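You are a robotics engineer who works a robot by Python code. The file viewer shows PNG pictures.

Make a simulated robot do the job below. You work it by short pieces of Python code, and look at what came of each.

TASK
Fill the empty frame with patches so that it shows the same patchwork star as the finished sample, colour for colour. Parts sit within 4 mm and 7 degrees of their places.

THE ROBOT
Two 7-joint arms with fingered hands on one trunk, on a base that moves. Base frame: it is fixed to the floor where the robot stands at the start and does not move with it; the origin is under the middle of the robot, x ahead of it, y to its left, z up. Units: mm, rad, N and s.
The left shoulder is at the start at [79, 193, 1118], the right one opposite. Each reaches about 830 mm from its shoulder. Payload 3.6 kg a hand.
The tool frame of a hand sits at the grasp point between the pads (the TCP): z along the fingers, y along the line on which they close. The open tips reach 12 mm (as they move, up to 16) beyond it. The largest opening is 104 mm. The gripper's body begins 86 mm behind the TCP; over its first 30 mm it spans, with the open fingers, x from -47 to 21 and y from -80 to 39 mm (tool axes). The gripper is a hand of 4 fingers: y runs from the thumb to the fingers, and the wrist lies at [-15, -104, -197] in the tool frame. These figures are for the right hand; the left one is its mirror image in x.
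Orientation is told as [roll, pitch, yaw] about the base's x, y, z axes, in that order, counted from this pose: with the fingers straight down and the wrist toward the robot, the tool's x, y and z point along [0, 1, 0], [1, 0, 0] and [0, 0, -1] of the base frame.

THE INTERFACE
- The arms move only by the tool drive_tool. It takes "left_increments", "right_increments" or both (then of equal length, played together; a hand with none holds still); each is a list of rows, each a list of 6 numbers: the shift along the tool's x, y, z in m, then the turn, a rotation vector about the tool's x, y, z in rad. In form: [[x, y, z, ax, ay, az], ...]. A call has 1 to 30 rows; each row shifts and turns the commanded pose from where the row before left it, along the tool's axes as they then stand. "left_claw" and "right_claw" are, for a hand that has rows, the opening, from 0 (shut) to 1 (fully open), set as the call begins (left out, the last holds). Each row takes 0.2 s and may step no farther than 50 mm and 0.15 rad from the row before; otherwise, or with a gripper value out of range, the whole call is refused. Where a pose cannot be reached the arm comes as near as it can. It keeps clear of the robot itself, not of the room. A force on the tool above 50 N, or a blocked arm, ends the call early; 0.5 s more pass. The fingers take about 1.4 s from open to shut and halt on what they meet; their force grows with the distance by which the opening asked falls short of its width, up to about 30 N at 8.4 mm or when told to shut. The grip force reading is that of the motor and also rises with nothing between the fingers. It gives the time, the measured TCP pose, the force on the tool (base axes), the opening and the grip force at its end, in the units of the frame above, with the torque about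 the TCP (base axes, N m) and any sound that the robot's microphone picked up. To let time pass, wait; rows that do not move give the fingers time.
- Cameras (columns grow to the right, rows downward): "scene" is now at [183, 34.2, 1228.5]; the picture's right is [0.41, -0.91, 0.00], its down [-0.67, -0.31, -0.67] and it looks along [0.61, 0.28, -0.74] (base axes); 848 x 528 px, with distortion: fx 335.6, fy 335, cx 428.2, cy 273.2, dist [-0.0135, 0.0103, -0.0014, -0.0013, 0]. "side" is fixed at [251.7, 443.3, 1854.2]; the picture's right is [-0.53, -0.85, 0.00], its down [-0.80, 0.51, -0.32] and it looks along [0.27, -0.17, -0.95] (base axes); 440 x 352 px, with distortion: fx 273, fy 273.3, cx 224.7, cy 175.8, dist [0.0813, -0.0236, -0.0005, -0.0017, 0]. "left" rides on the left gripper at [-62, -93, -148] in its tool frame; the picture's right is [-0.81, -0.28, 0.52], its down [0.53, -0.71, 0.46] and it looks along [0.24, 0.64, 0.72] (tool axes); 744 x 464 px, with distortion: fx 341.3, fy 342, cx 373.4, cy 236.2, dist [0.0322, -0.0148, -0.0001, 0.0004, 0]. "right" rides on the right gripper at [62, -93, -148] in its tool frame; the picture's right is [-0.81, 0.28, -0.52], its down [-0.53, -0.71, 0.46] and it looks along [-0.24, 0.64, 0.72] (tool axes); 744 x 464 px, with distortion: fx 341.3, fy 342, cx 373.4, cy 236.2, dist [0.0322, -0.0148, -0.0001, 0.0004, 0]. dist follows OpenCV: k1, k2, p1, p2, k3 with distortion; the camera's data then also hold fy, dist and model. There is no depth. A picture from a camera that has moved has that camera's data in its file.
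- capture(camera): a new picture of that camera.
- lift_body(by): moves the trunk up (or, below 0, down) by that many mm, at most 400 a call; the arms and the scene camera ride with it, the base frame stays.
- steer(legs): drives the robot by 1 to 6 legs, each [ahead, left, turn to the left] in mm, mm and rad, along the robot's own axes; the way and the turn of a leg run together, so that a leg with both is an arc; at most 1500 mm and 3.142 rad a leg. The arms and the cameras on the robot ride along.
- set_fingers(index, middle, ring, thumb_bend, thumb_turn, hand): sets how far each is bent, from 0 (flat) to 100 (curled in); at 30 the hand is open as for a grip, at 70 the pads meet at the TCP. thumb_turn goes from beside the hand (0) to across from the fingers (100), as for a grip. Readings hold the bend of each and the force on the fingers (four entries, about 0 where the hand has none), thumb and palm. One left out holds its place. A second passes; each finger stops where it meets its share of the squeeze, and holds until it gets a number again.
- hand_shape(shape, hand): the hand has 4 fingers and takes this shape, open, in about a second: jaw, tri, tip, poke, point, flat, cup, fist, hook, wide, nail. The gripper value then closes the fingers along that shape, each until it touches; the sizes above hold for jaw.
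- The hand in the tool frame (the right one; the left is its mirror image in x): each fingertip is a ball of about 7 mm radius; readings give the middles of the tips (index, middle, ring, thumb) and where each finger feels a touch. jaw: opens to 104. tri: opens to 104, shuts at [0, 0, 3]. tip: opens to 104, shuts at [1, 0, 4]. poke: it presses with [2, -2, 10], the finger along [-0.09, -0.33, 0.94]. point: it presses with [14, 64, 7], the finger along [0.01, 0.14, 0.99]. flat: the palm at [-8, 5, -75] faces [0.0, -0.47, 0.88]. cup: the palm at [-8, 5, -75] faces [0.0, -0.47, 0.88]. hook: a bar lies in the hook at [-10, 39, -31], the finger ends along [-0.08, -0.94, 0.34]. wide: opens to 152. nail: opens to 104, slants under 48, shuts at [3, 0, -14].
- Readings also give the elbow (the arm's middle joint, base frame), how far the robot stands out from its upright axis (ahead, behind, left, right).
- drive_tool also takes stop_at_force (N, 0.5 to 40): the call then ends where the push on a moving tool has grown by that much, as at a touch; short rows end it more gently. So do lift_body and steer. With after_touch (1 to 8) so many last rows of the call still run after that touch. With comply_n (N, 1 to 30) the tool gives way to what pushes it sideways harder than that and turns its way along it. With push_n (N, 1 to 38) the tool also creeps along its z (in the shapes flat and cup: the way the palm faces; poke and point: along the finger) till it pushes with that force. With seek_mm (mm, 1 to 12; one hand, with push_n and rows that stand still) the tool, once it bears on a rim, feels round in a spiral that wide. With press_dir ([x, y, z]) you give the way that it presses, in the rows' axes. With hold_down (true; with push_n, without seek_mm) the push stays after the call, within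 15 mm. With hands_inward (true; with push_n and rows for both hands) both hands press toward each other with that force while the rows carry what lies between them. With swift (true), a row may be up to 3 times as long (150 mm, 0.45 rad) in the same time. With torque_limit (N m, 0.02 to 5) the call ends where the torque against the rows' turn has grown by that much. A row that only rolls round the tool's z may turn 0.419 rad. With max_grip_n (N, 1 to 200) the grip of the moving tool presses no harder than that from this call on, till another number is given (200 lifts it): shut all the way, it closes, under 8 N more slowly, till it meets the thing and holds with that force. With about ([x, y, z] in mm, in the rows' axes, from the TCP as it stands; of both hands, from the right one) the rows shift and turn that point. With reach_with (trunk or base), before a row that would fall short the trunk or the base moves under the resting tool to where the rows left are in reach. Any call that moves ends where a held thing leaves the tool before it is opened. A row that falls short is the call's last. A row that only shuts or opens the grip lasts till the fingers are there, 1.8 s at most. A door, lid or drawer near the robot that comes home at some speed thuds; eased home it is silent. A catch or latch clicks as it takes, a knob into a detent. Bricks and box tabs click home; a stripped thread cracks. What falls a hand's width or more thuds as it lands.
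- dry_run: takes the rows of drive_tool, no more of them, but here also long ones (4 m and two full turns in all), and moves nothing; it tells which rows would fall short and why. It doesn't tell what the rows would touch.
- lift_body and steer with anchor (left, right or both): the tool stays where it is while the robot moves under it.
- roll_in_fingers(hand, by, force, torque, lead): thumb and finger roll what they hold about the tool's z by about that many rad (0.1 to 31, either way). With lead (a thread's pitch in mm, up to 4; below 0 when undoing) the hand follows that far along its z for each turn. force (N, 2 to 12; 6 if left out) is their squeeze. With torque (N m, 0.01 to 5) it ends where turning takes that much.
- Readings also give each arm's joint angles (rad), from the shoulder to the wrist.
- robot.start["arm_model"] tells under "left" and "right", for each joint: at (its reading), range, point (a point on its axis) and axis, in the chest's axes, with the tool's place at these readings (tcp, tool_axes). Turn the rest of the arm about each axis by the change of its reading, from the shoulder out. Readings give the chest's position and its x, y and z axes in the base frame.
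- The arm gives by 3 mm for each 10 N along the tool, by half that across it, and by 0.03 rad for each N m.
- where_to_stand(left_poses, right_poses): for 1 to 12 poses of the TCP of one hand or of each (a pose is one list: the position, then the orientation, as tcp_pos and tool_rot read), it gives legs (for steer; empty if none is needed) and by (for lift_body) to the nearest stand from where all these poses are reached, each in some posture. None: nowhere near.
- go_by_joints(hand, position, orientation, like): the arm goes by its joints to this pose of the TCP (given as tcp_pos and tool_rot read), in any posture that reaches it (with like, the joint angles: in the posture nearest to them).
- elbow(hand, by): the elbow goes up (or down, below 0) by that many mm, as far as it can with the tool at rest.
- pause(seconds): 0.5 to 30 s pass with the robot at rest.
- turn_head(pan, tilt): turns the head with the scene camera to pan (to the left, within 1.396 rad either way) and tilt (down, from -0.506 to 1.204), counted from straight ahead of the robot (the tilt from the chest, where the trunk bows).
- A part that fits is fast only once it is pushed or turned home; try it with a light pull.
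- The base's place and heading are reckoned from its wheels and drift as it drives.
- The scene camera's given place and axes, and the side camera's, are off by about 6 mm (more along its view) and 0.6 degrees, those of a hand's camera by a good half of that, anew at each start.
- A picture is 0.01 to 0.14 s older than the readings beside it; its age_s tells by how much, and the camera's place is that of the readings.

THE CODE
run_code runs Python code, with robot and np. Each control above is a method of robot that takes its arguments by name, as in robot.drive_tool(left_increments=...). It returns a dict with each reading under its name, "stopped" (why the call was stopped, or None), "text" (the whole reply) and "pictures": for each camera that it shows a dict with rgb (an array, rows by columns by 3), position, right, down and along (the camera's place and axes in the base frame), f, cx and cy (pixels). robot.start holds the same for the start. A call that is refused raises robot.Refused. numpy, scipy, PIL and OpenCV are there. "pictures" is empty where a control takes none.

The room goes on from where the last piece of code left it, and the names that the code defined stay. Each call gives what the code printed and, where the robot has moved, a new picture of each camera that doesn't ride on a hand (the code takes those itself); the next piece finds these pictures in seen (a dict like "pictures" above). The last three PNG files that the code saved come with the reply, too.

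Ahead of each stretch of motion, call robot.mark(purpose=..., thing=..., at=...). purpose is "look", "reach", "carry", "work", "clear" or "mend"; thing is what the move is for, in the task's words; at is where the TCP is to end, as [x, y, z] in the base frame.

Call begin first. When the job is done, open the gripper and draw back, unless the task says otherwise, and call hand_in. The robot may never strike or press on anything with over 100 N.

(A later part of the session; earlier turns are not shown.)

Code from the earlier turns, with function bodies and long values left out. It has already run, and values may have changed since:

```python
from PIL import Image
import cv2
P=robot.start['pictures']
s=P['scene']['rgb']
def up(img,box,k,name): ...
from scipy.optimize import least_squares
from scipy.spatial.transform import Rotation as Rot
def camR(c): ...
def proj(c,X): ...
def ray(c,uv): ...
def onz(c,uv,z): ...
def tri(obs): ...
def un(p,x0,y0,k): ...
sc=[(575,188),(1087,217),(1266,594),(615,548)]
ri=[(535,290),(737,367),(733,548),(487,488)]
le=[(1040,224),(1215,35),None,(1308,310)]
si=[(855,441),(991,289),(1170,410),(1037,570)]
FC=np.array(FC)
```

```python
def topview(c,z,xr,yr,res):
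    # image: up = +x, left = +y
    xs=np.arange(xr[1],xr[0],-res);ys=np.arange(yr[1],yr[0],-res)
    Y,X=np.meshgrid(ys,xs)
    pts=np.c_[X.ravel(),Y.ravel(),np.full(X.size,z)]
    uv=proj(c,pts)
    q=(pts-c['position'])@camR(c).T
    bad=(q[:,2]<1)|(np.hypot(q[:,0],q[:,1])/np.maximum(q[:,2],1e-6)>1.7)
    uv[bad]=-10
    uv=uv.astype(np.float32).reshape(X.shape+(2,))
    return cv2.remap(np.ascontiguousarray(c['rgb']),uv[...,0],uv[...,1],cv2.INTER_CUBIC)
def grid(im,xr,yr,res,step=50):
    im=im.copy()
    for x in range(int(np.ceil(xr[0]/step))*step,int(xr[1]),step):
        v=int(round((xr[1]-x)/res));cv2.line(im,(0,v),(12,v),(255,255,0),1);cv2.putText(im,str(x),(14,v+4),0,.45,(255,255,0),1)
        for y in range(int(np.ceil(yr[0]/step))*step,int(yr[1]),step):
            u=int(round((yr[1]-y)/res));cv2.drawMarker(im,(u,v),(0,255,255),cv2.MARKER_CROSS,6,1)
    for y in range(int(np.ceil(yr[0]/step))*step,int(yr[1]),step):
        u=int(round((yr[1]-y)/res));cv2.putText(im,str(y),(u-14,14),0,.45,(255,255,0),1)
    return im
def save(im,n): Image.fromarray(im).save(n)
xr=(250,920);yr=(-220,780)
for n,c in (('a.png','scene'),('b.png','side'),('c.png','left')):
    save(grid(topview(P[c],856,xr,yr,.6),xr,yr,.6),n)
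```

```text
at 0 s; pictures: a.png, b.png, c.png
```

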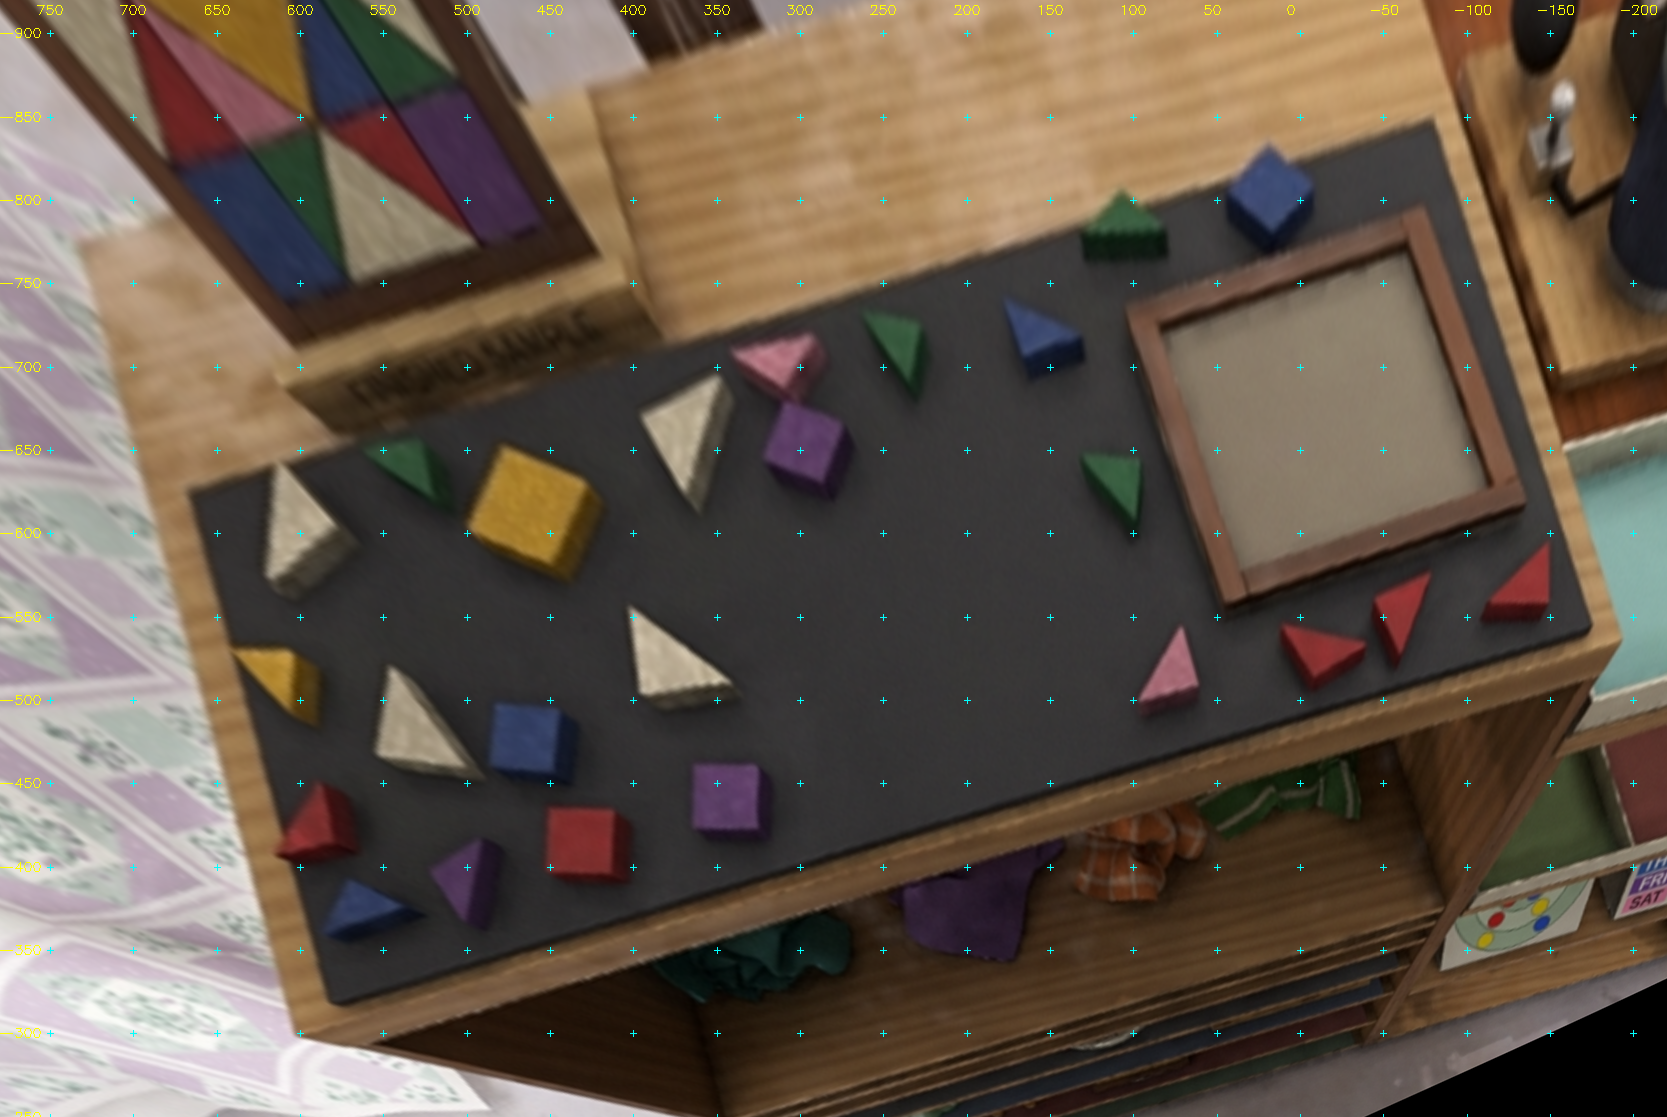

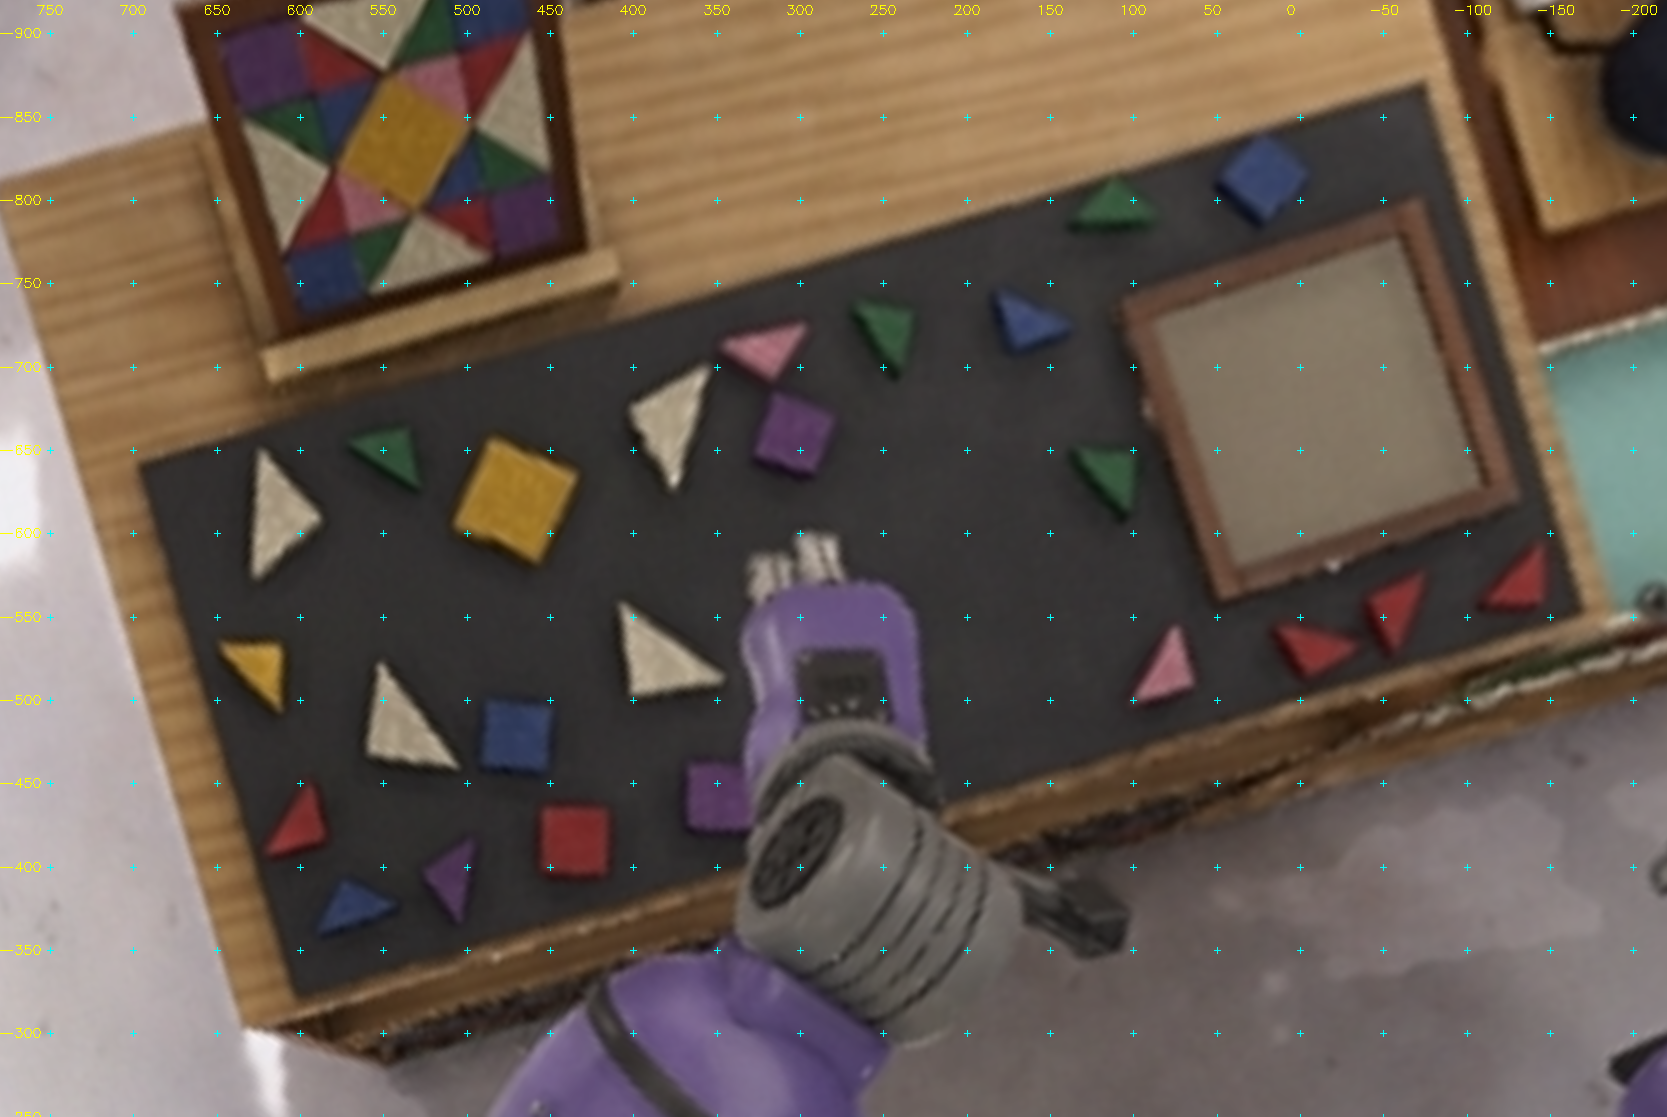

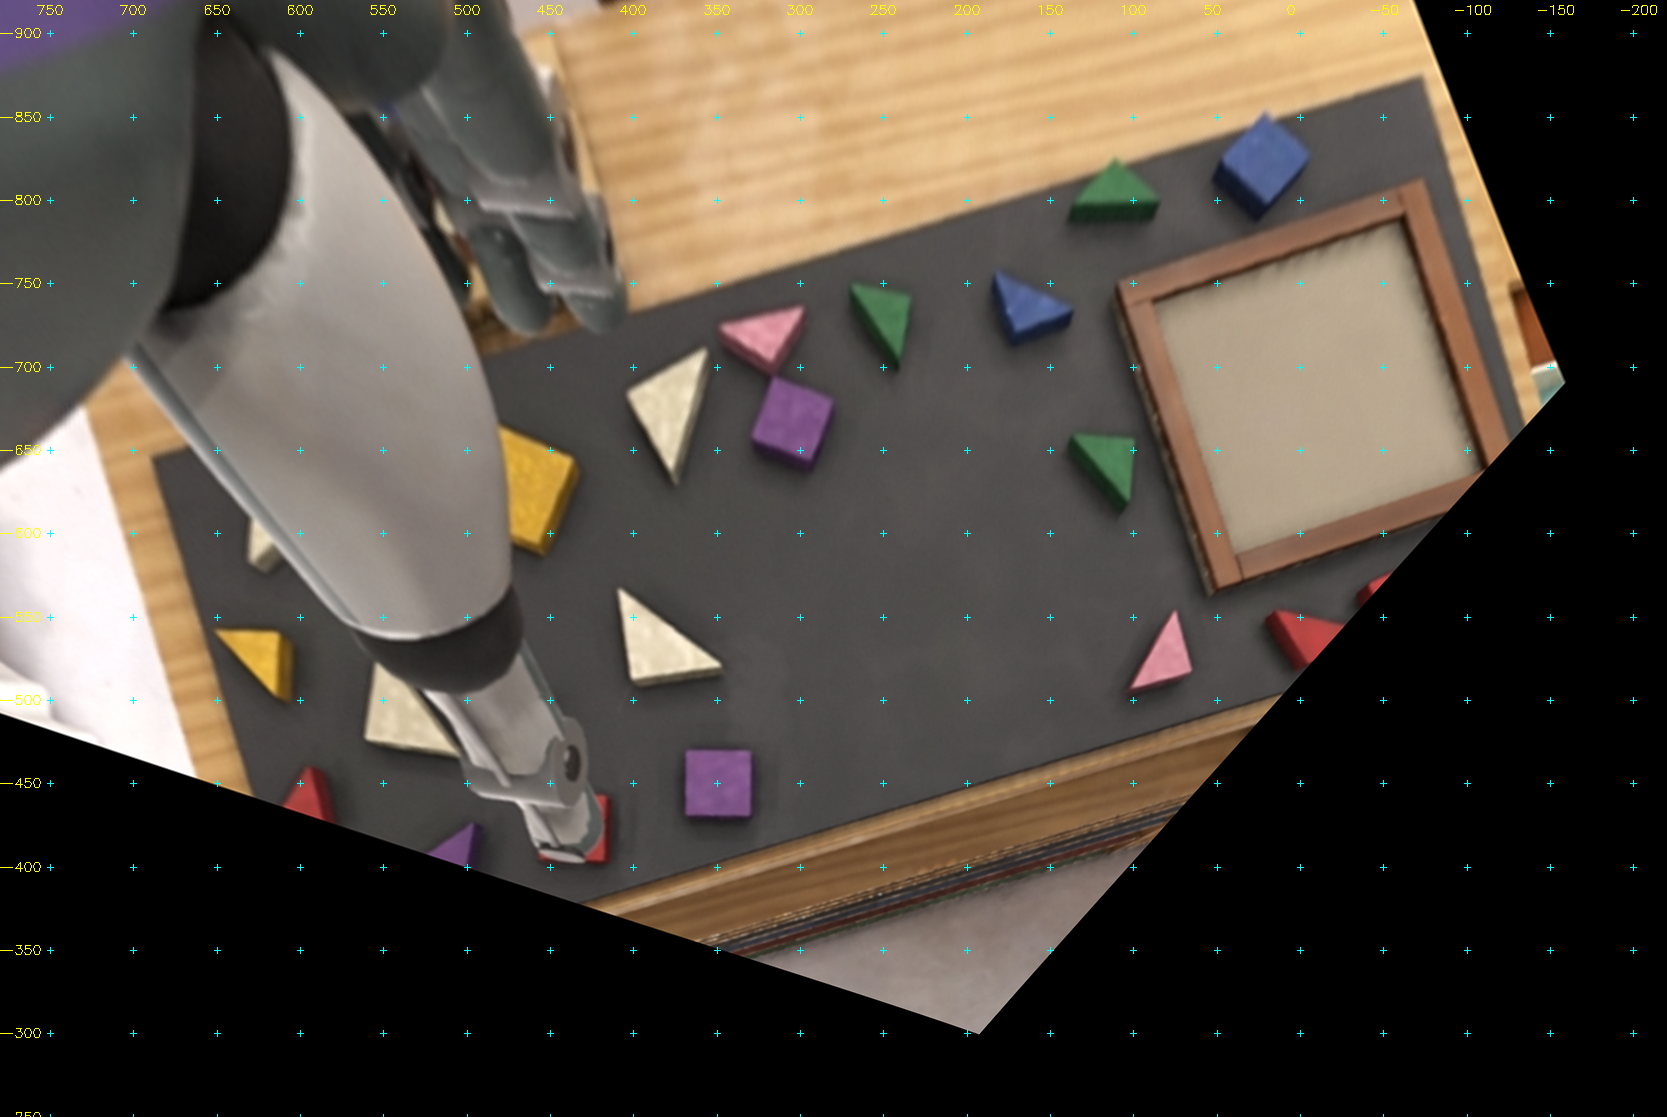

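```python
from scipy.ndimage import map_coordinates, gaussian_filter1d
import copy,pickle,time
def tv2xy(u,v): return np.array([920-v*.6,780-u*.6])
# corners read from the side camera's top view (right-angle corner first for triangles)
raw={
'C1':('T',[(322,519),(260,446),(254,581)]),
'C2':('T',[(366,755),(381,661),(459,770)]),
'C3':('T',[(630,695),(620,602),(725,680)]),
'C4':('T',[(627,408),(710,366),(674,491)]),
'Y':('S',[(491,437),(579,473),(540,562),(454,526)]),
'G1':('t',[(408,428),(346,443),(421,490)]),
'G2':('t',[(916,308),(853,301),(898,378)]),
'G3':('t',[(1116,177),(1069,228),(1157,222)]),
'G4':('t',[(1137,449),(1072,446),(1127,516)]),
'K1':('t',[(770,380),(720,345),(806,323)]),
'K2':('t',[(1196,684),(1175,625),(1133,702)]),
'B1':('t',[(1012,352),(994,290),(1073,329)]),
'B2':('t',[(347,880),(318,935),(399,906)]),
'R1':('t',[(327,839),(312,782),(266,856)]),
'R2':('t',[(1309,676),(1272,622),(1358,647)]),
'R3':('t',[(1366,602),(1424,572),(1394,652)]),
'R4':('t',[(1544,607),(1541,540),(1480,605)]),
'Ps1':('s',[(686,763),(753,763),(753,831),(686,831)]),
'Ps2':('s',[(775,392),(836,413),(815,476),(753,456)]),
'Bs1':('s',[(485,699),(553,702),(550,771),(482,768)]),
'Bs2':('s',[(1263,133),(1308,176),(1261,222),(1215,180)]),
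'xY':('t',[(283,641),(219,641),(281,712)]),
'xP':('t',[(423,876),(474,839),(461,921)]),
'xR':('s',[(541,806),(609,806),(609,875),(541,875)]),
}
GEO=dict(s=38.8,S=55.3,t=37.9,T=54.5,h=10.)
def poly(kind,G=None):
    G=G or GEO;a=G[kind]
    if kind in 'sS': return np.array([[1,1],[-1,1],[-1,-1],[1,-1]])*a/2
    # right-angle corner on local +x, origin at the centroid, CCW
    H=a/np.sqrt(2)
    return np.array([[2*H/3,0],[-H/3,H],[-H/3,-H]])
def R2(a): return np.array([[np.cos(a),-np.sin(a)],[np.sin(a),np.cos(a)]])
PC={}
for n,(k,cs) in raw.items():
    q=np.array([tv2xy(*c) for c in cs]);m=q.mean(0)
    if k in 'tT': d=q[0]-(q[1]+q[2])/2;th=np.arctan2(d[1],d[0])
    else: d=(q[0]-q[1])+(q[3]-q[2]);th=np.arctan2(d[1],d[0])
    PC[n]=dict(kind=k,p=np.array([m[0],m[1],th]))
def verts(kind,p,G=None): return poly(kind,G)@R2(p[2]).T+p[:2]
def edge_meas(c,A,B,w=3.,step=2.,margin=2.5,img=None,minstr=4,inside=None):
    """finds the colour edge near the projected 3D segment A-B; gives (t, uv, normal, strength)"""
    img=c['f32'] if 'f32' in c else c.setdefault('f32',c['rgb'].astype(np.float32))
    a,b=proj(c,[A,B]);L=np.linalg.norm(b-a)
    if L<2*margin+1 or L>900: return []
    n=max(1,int((L-2*margin)/step)+1)
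    ts=np.linspace(margin/L,1-margin/L,n) if n>1 else np.array([.5])
    X=A+(B-A)*ts[:,None];uv=proj(c,X);tg=proj(c,X+(B-A)*1e-3)-uv;tg/=np.linalg.norm(tg,axis=1)[:,None]
    nr=np.c_[-tg[:,1],tg[:,0]]
    ss=np.arange(-w-1.5,w+1.51,.25)
    pts=uv[:,None,None,:]+nr[:,None,None,:]*ss[None,:,None,None]+tg[:,None,None,:]*np.array([-.8,0,.8])[None,None,:,None]
    Hh,Ww=img.shape[:2]
    pr=cv2.remap(img,pts[...,0].reshape(n,-1).astype(np.float32),pts[...,1].reshape(n,-1).astype(np.float32),cv2.INTER_CUBIC).reshape(n,len(ss),3,3).mean(2)
    g=np.linalg.norm(gaussian_filter1d(pr,2.0,axis=1,order=1,mode='nearest'),axis=2)*4
    out=[]
    for i in range(n):
        if not(3<uv[i,0]<Ww-4 and 3<uv[i,1]<Hh-4): continue
        gi=g[i];pk=[j for j in range(1,len(ss)-1) if gi[j]>=gi[j-1] and gi[j]>gi[j+1] and abs(ss[j])<=w and gi[j]>minstr]
        if not pk: continue
        j=max(pk,key=lambda j:gi[j]*np.exp(-.5*(ss[j]/(w*.6))**2))
        dj=.5*(gi[j-1]-gi[j+1])/(gi[j-1]-2*gi[j]+gi[j+1]-1e-9)
        out.append((ts[i],uv[i]+nr[i]*(ss[j]+dj*.25),nr[i],gi[j]))
    return out
def adj(c,d):
    """camera with a correction d: shift (mm) and turn (rad) in its own axes"""
    R=camR(c);R2_=Rot.from_rotvec(d[3:]).as_matrix().T@R
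    o=dict(c);o['position']=c['position']+d[:3]@R;o['right'],o['down'],o['along']=R2_;return o
def draw(c,items,box,k,col=(0,255,0)):
    x0,y0,x1,y1=[int(v) for v in box];x0=max(x0,0);y0=max(y0,0)
    im=cv2.resize(np.ascontiguousarray(c['rgb'][y0:y1,x0:x1]),None,fx=k,fy=k,interpolation=cv2.INTER_CUBIC)
    for V in items:
        V=np.asarray(V);Vd=np.concatenate([np.linspace(V[i],V[(i+1)%len(V)],6) for i in range(len(V))])
        q=(Vd-c['position'])@camR(c).T
        if (q[:,2]<10).any() or (np.hypot(q[:,0],q[:,1])/q[:,2]>1.8).any(): continue
        uv=(proj(c,Vd)-[x0,y0]+.5)*k-.5
        cv2.polylines(im,[np.round(uv*16).astype(np.int32)],True,col,1,cv2.LINE_AA,4)
    return im
# rough first alignment of each camera from corner points read in the top views
tvs={'scene':{'C1':[(336,523),(277,459),(266,573)],'C3':[(638,694),(628,604),(731,682)],'C4':[(640,414),(719,373),(688,495)],'K2':[(1198,686),(1181,625),(1139,703)],'R4':[(1548,603),(1549,543),(1487,600)],'G4':[(1141,458),(1080,454),(1132,517)],'C2':[(375,752),(389,664),(466,763)],'B1':[(1023,355),(1004,297),(1081,335)],'R1':[(334,838),(320,782),(277,853)]},
'left':{'C3':[(630,679),(618,588),(722,664)],'C4':[(627,394),(707,348),(671,472)],'K2':[(1191,670),(1175,610),(1130,690)],'G4':[(1134,438),(1074,434),(1129,498)],'B1':[(1014,329),(996,271),(1073,311)],'G3':[(1116,158),(1075,203),(1159,201)]}}
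rr={'C4':[(82,70),(189,104),(59,125)],'K2':[(420,537),(441,486),(358,517)],'R4':[(723,628),(738,586),(683,605)],'G4':[(487,368),(443,335),(455,393)],'B1':[(445,258),(456,229),(495,279)],'R2':[(524,585),(524,532),(582,581)]}
obs=[]
def tv2px(cn,uv):
    xy=tv2xy(*uv);return proj(P[cn],[xy[0],xy[1],856])[0]
for n,(k,cs) in raw.items():
    if k in 'tT':
        for i,c in enumerate(cs): obs.append(('side',n,i,tv2px('side',c)))
for cn in tvs:
    for n,cs in tvs[cn].items():
        for i,c in enumerate(cs): obs.append((cn,n,i,tv2px(cn,c)))
for n,cs in rr.items():
    for i,c in enumerate(cs): obs.append(('right',n,i,un(c,0,0,2)))
keys=sorted({(o[1],o[2]) for o in obs});CN=['scene','side','left','right']
SIG={'scene':[4,4,6,.007,.007,.007],'side':[4,4,6,.007,.007,.007],'left':[2,2,3,.004,.004,.004],'right':[2,2,3,.004,.004,.004]}
def f(x):
    cs={cn:adj(P[cn],x[1+6*i:7+6*i]) for i,cn in enumerate(CN)};r=[]
    for cn,n,i,uv in obs:
        j=keys.index((n,i));r+=list((proj(cs[cn],[x[25+2*j],x[26+2*j],x[0]])[0]-uv)/.5)
    for i,cn in enumerate(CN): r+=list(x[1+6*i:7+6*i]/SIG[cn])
    return np.array(r)
x0=np.r_[856,np.zeros(24),np.concatenate([tv2xy(*raw[n][1][i]) for n,i in keys])]
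so=least_squares(f,x0,loss='soft_l1',x_scale='jac');x=so.x
print(x[0],np.std(so.fun));D0={cn:x[1+6*i:7+6*i] for i,cn in enumerate(CN)}
for cn in CN: print(cn,D0[cn][:3],np.degrees(D0[cn][3:]))
ZT=x[0]
cs=adj(P['side'],D0['side'])
for n,(k,c_) in raw.items():
    q=onz(cs,[tv2px('side',c) for c in c_],ZT)[:,:2];PC[n]['p'][:2]=q.mean(0)
for nm,cn,box,k in(('a.png','scene',(120,140,700,340),3),('b.png','left',(250,0,744,464),3),('c.png','right',(0,0,400,340),3)):
    save(draw(adj(P[cn],D0[cn]),[np.c_[verts(v['kind'],v['p']),np.full(len(poly(v['kind'])),ZT)] for v in PC.values()],box,k),nm)
```

```text
855.628782083578 0.650456998925498
scene [0.51 0.91 3.17] [ 0.7  -0.06 -0.17]
side [-1.74 -0.58 -1.04] [ 0.27 -0.12  0.04]
left [ 0.5  -0.48 -1.49] [-0.24  0.09  0.02]
right [-0.66 -0.1  -0.36] [-0.15  0.05 -0.04]
at 0 s; pictures: a.png, b.png, c.png
```

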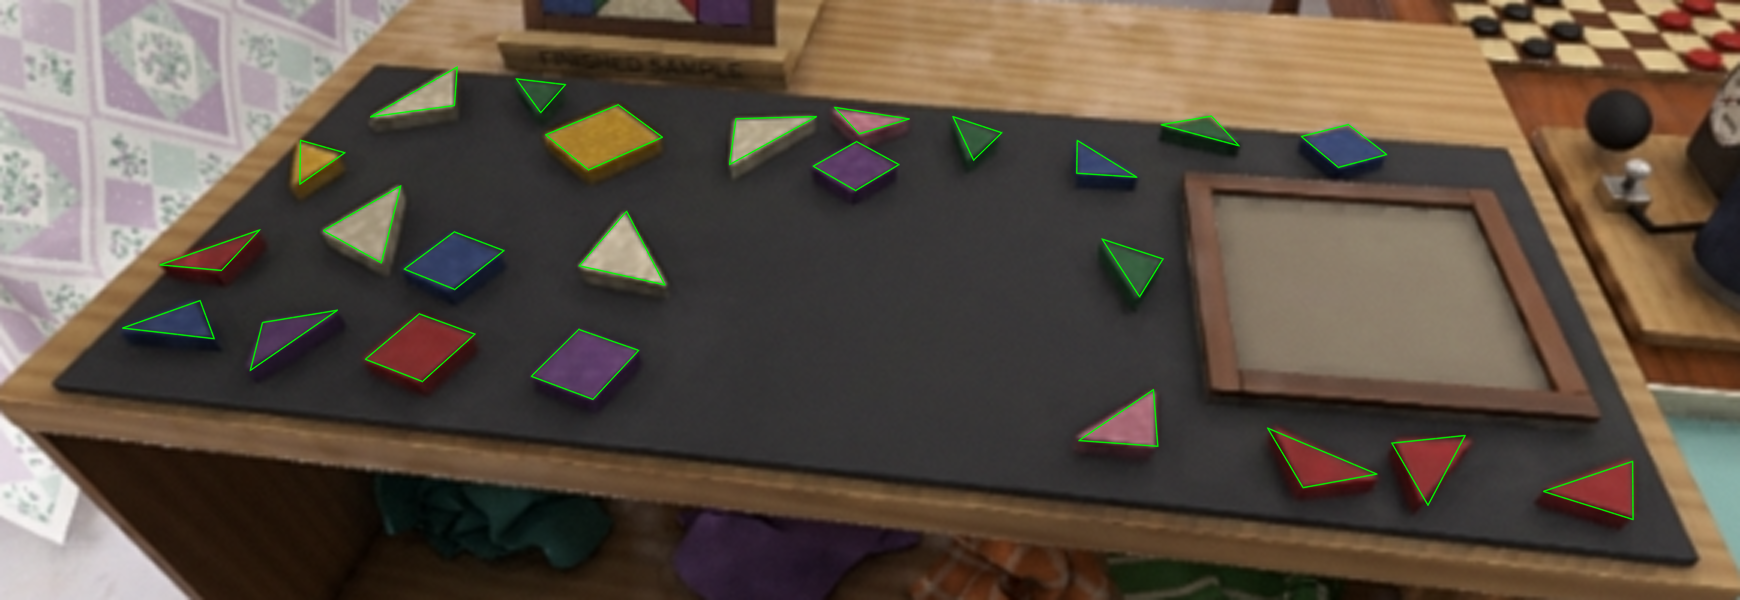

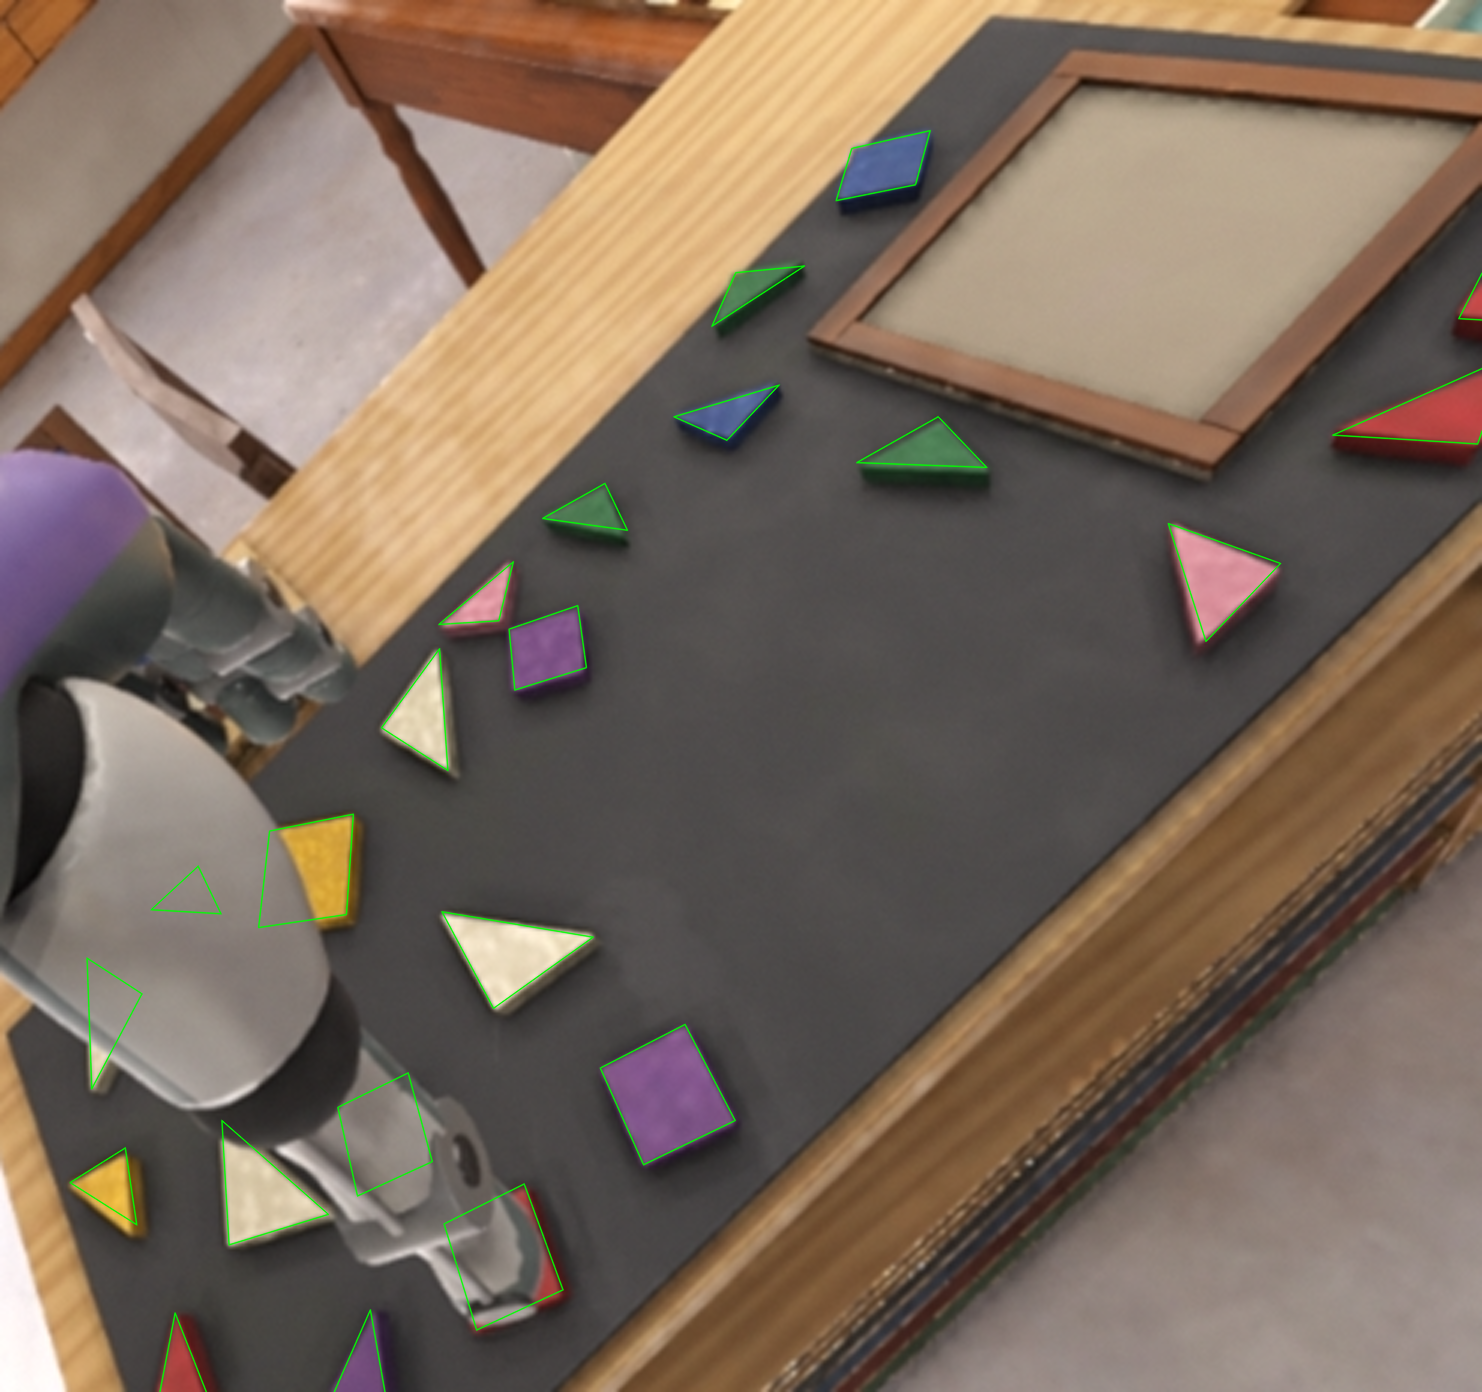

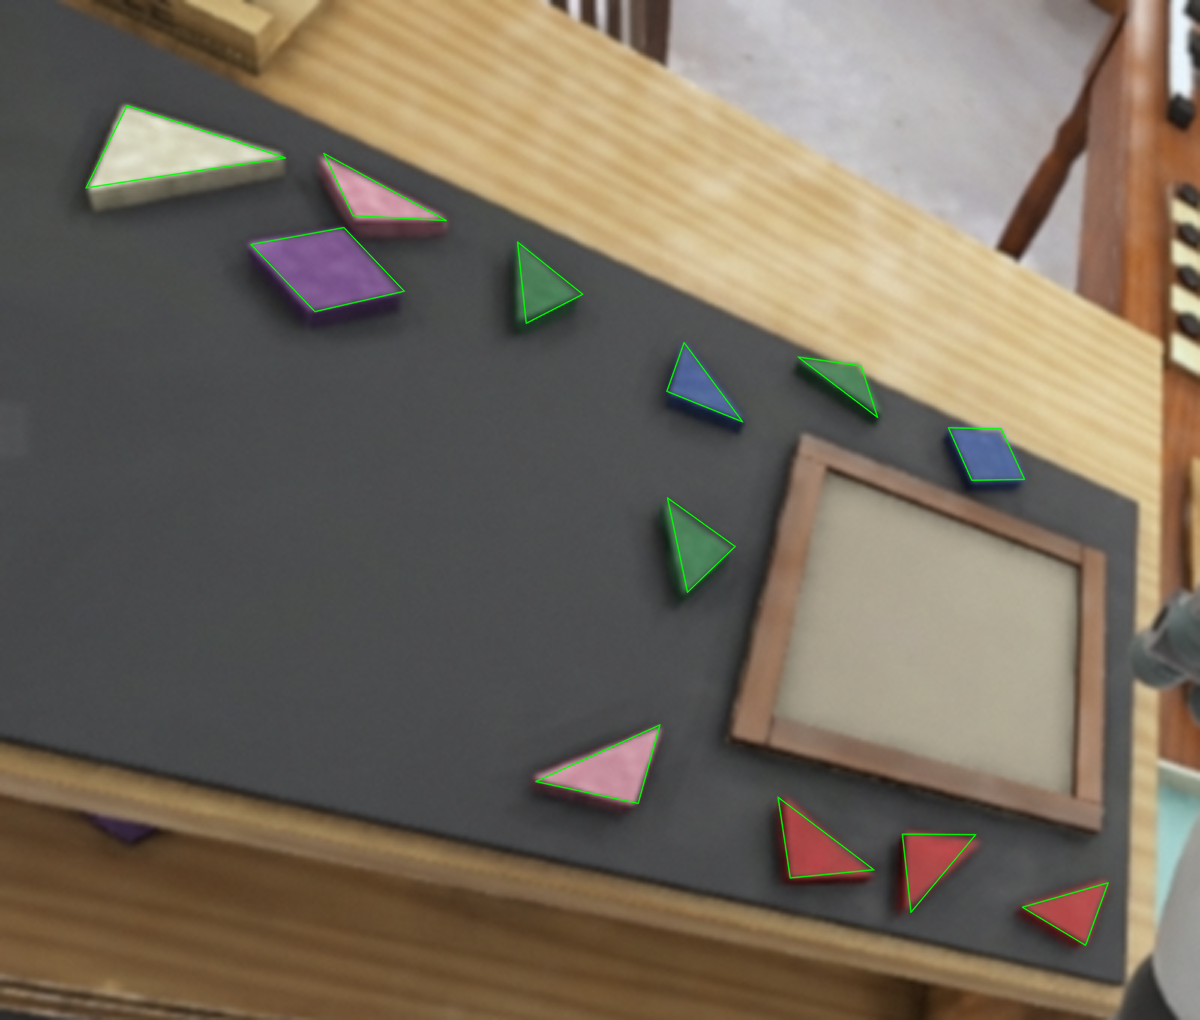

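```python
from scipy.sparse import lil_matrix
SQ=np.array([[1,1],[-1,1],[-1,-1],[1,-1]],float)
class BA:
    def __init__(s): s.v={};s.pr={};s.blocks=[]
    def par(s,n,val,sig=None,mean=None):
        s.v[n]=np.atleast_1d(np.array(val,float))
        if sig is not None: s.pr[n]=(s.v[n].copy() if mean is None else np.atleast_1d(np.array(mean,float)),np.broadcast_to(np.array(sig,float),s.v[n].shape))
    def solve(s,free,it=6,c=1.5):
        free=[n for n in free if n in s.v];off={};k=0
        for n in free: off[n]=k;k+=len(s.v[n])
        for _ in range(it):
            H=np.eye(k)*1e-6;g=np.zeros(k);allr=[]
            for deps,fn in s.blocks:
                d=[n for n in deps if n in off]
                if not d: continue
                r=fn(s.v);allr.append(r);J=[];idx=[]
                for n in d:
                    for j in range(len(s.v[n])):
                        s.v[n][j]+=1e-5;J.append((fn(s.v)-r)/1e-5);s.v[n][j]-=1e-5;idx.append(off[n]+j)
                J=np.array(J).T;w=1/(1+(r/c)**2)
                H[np.ix_(idx,idx)]+=J.T@(J*w[:,None]);g[idx]+=J.T@(w*r)
            for n in free:
                if n in s.pr:
                    m,sg=s.pr[n];i=np.arange(off[n],off[n]+len(m));H[i,i]+=1/sg**2;g[i]+=(s.v[n]-m)/sg**2
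            dx=-np.linalg.solve(H,g)
            for n in free: s.v[n]+=dx[off[n]:off[n]+len(s.v[n])]
        C=np.linalg.inv(H);s.sd={n:np.sqrt(np.diag(C)[off[n]:off[n]+len(s.v[n])]) for n in free};s.C=C;s.off=off
        return np.concatenate(allr) if allr else np.zeros(0)
    def edges(s,camf,camdeps,segf,segdeps,w=2.5,sig=.4,ok=None,tag=None,**kw):
        """segf(v) -> array (n,2,3) of 3D segments"""
        c=camf(s.v);S=segf(s.v);M=[]
        for i in range(len(S)):
            for t,uv,nr,st in edge_meas(c,S[i,0],S[i,1],w=w,**kw):
                M.append((i,t,*uv,*nr,st))
        if not M: return None
        M=np.array(M);I=M[:,0].astype(int)
        if ok is not None:
            m=ok(c,S[I,0]+(S[I,1]-S[I,0])*M[:,1:2],M);M=M[m];I=I[m]
        if len(M)==0: return None
        def fn(v):
            S=segf(v);X=S[I,0]+(S[I,1]-S[I,0])*M[:,1:2]
            return ((proj(camf(v),X)-M[:,2:4])*M[:,4:6]).sum(1)/sig
        fn.M=M;fn.tag=tag
        s.blocks.append((camdeps+segdeps,fn));return fn
def ring(V,z):
    V=np.c_[V,np.full(len(V),z)];return np.stack([V,np.roll(V,-1,0)],1)
def facing(V,z,c):
    e=np.roll(V,-1,0)-V;n=np.c_[e[:,1],-e[:,0]];n/=np.linalg.norm(n,axis=1)[:,None]
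    m=(V+np.roll(V,-1,0))/2;d=c['position'][:2]-m
    return (n*d).sum(1)/np.linalg.norm(np.c_[d,np.full(len(d),c['position'][2]-z)],axis=1)
def Gv(v): return dict(zip('sStT',v['size']))
B=BA()
for cn in CN: B.par('m_'+cn,D0[cn],SIG[cn],np.zeros(6))
B.par('size',[38.8,55.3,37.9,54.5],3);B.par('zt',ZT,10);B.par('h',10,3)
for n in PC: B.par(n,PC[n]['p'],[10,10,.3])
c0=adj(P['scene'],D0['scene']);q=onz(c0,[un(p,400,160,5) for p in sc],854)[:,:2]
d=(q[0]-q[3])+(q[1]-q[2])
B.par('F',[*q.mean(0),np.arctan2(d[1],d[0])],[10,10,.2]);B.par('Fs',[81,94.5],5);B.par('Fz',[854,848],5)
def FV(v,i): return SQ*v['Fs'][i]@R2(v['F'][2]).T+v['F'][:2]
vis={'scene':list(PC),'side':[n for n in PC if n!='Ps1'],'left':['C3','C4','K1','K2','Ps1','Ps2','G2','G3','G4','B1','Bs2','xY'],'right':['C4','K1','K2','Ps2','G2','G3','G4','B1','Bs2','R2','R3','R4']}
for rep,w in enumerate((3,2.,1.5,1.5)):
    B.blocks=[]
    for cn in CN:
        camf=lambda v,cn=cn:adj(P[cn],v['m_'+cn]);c=camf(B.v)
        for n in vis[cn]:
            k=PC[n]['kind'];fa=facing(verts(k,B.v[n],Gv(B.v)),ZT,c)
            px=fa*10*c['f']/np.linalg.norm(c['position']-np.r_[B.v[n][:2],ZT])
            top=(px<.5)|(px>3.2);bot=px>3.2
            B.edges(camf,['m_'+cn],lambda v,n=n,k=k,top=top:ring(verts(k,v[n],Gv(v)),v['zt'][0])[top],[n,'size','zt'],w=w,tag=(cn,n))
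            if bot.any() and n[0] in 'CYK': B.edges(camf,['m_'+cn],lambda v,n=n,k=k,bot=bot:ring(verts(k,v[n],Gv(v)),v['zt'][0]-v['h'][0])[bot],[n,'size','zt','h'],w=w,tag=(cn,n,'b'))
        fo=facing(FV(B.v,1),854,c)
        B.edges(camf,['m_'+cn],lambda v,m=(fo<0.03)|(fo>.4):ring(FV(v,1),v['Fz'][0])[m],['F','Fs','Fz'],w=w,step=4,tag=(cn,'Fo'))
        fi=-facing(FV(B.v,0),854,c)
        B.edges(camf,['m_'+cn],lambda v,m=(fi<0.03):ring(FV(v,0),v['Fz'][0])[m],['F','Fs','Fz'],w=w,step=4,tag=(cn,'Fi'))
        if (fi>.3).any() and cn!='side': B.edges(camf,['m_'+cn],lambda v,m=(fi>0.3):ring(FV(v,0),v['Fz'][1])[m],['F','Fs','Fz'],w=w,step=4,tag=(cn,'Fb'))
    r=B.solve(list(B.v),it=4);print(len(r),np.median(abs(r)))
for n in ['size','zt','h','F','Fs','Fz']: print(n,B.v[n],B.sd[n])
for cn in CN: print(cn,B.v['m_'+cn][:3],np.degrees(B.v['m_'+cn][3:]))
print(np.degrees(B.v['F'][2]))
for n in PC: print(n,B.v[n][:2],round(np.degrees(B.v[n][2]),1))
v=B.v
its=[np.c_[FV(v,0),np.full(4,v['Fz'][0])],np.c_[FV(v,1),np.full(4,v['Fz'][0])],np.c_[FV(v,0),np.full(4,v['Fz'][1])]]
save(draw(adj(P['left'],v['m_left']),its,(510,5,744,170),7),'a.png')
save(draw(adj(P['left'],v['m_left']),[],(510,5,744,170),7),'b.png')
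up(P['left']['rgb'],(340,340,460,460),8,'c.png')
```

```text
2059 0.1869511019738121
2120 0.1842907759056932
2110 0.18021265027027733
2110 0.1800293694132557
size [39.11 56.5  38.5  56.17] [0.19 0.5  0.19 0.27]
zt [854.71] [1.98]
h [9.93] [0.12]
F [688.85 -13.5    0.33] [1.73 1.53 0.  ]
Fs [80.6 96.6] [0.32 0.38]
Fz [854.59 849.55] [1.98 2.  ]
scene [0.49 2.71 3.07] [ 0.82  0.04 -0.17]
side [-2.45  0.77 -0.04] [ 0.32 -0.05 -0.1 ]
left [ 0.74 -1.23 -0.75] [-0.3   0.17 -0.05]
right [-1.17 -0.54 -1.24] [-0.23  0.21 -0.1 ]
18.679068732963238
C1 [617.19 614.45] -93.2
C2 [489.94 539.43] 126.9
C3 [531.61 384.42] 143.4
C4 [675.13 377.53] 74.4
Y [627.35 471.35] 67.0
G1 [654.39 546.93] -33.5
G2 [730.27 247.24] -55.9
G3 [805.4  109.83] 2.3
G4 [643.51 111.9 ] -49.5
K1 [719.27 319.24] -166.9
K2 [525.39  78.65] -119.4
B1 [735.44 161.94] 155.2
B2 [381.45 569.22] 18.4
R1 [430.7  600.37] -120.7
R2 [538.67 -10.97] 167.0
R3 [563.04 -59.97] 69.8
R4 [ 578.71 -135.84] -135.0
Ps1 [448.46 347.85] 89.7
Ps2 [666.7  303.37] 69.6
Bs1 [484.55 470.45] 84.8
Bs2 [823.53  19.75] 47.1
xY [525.65 625.41] -46.9
xP [399.87 508.49] 79.5
xR [421.8  435.58] 88.3
at 0 s; pictures: a.png, b.png, c.png
```

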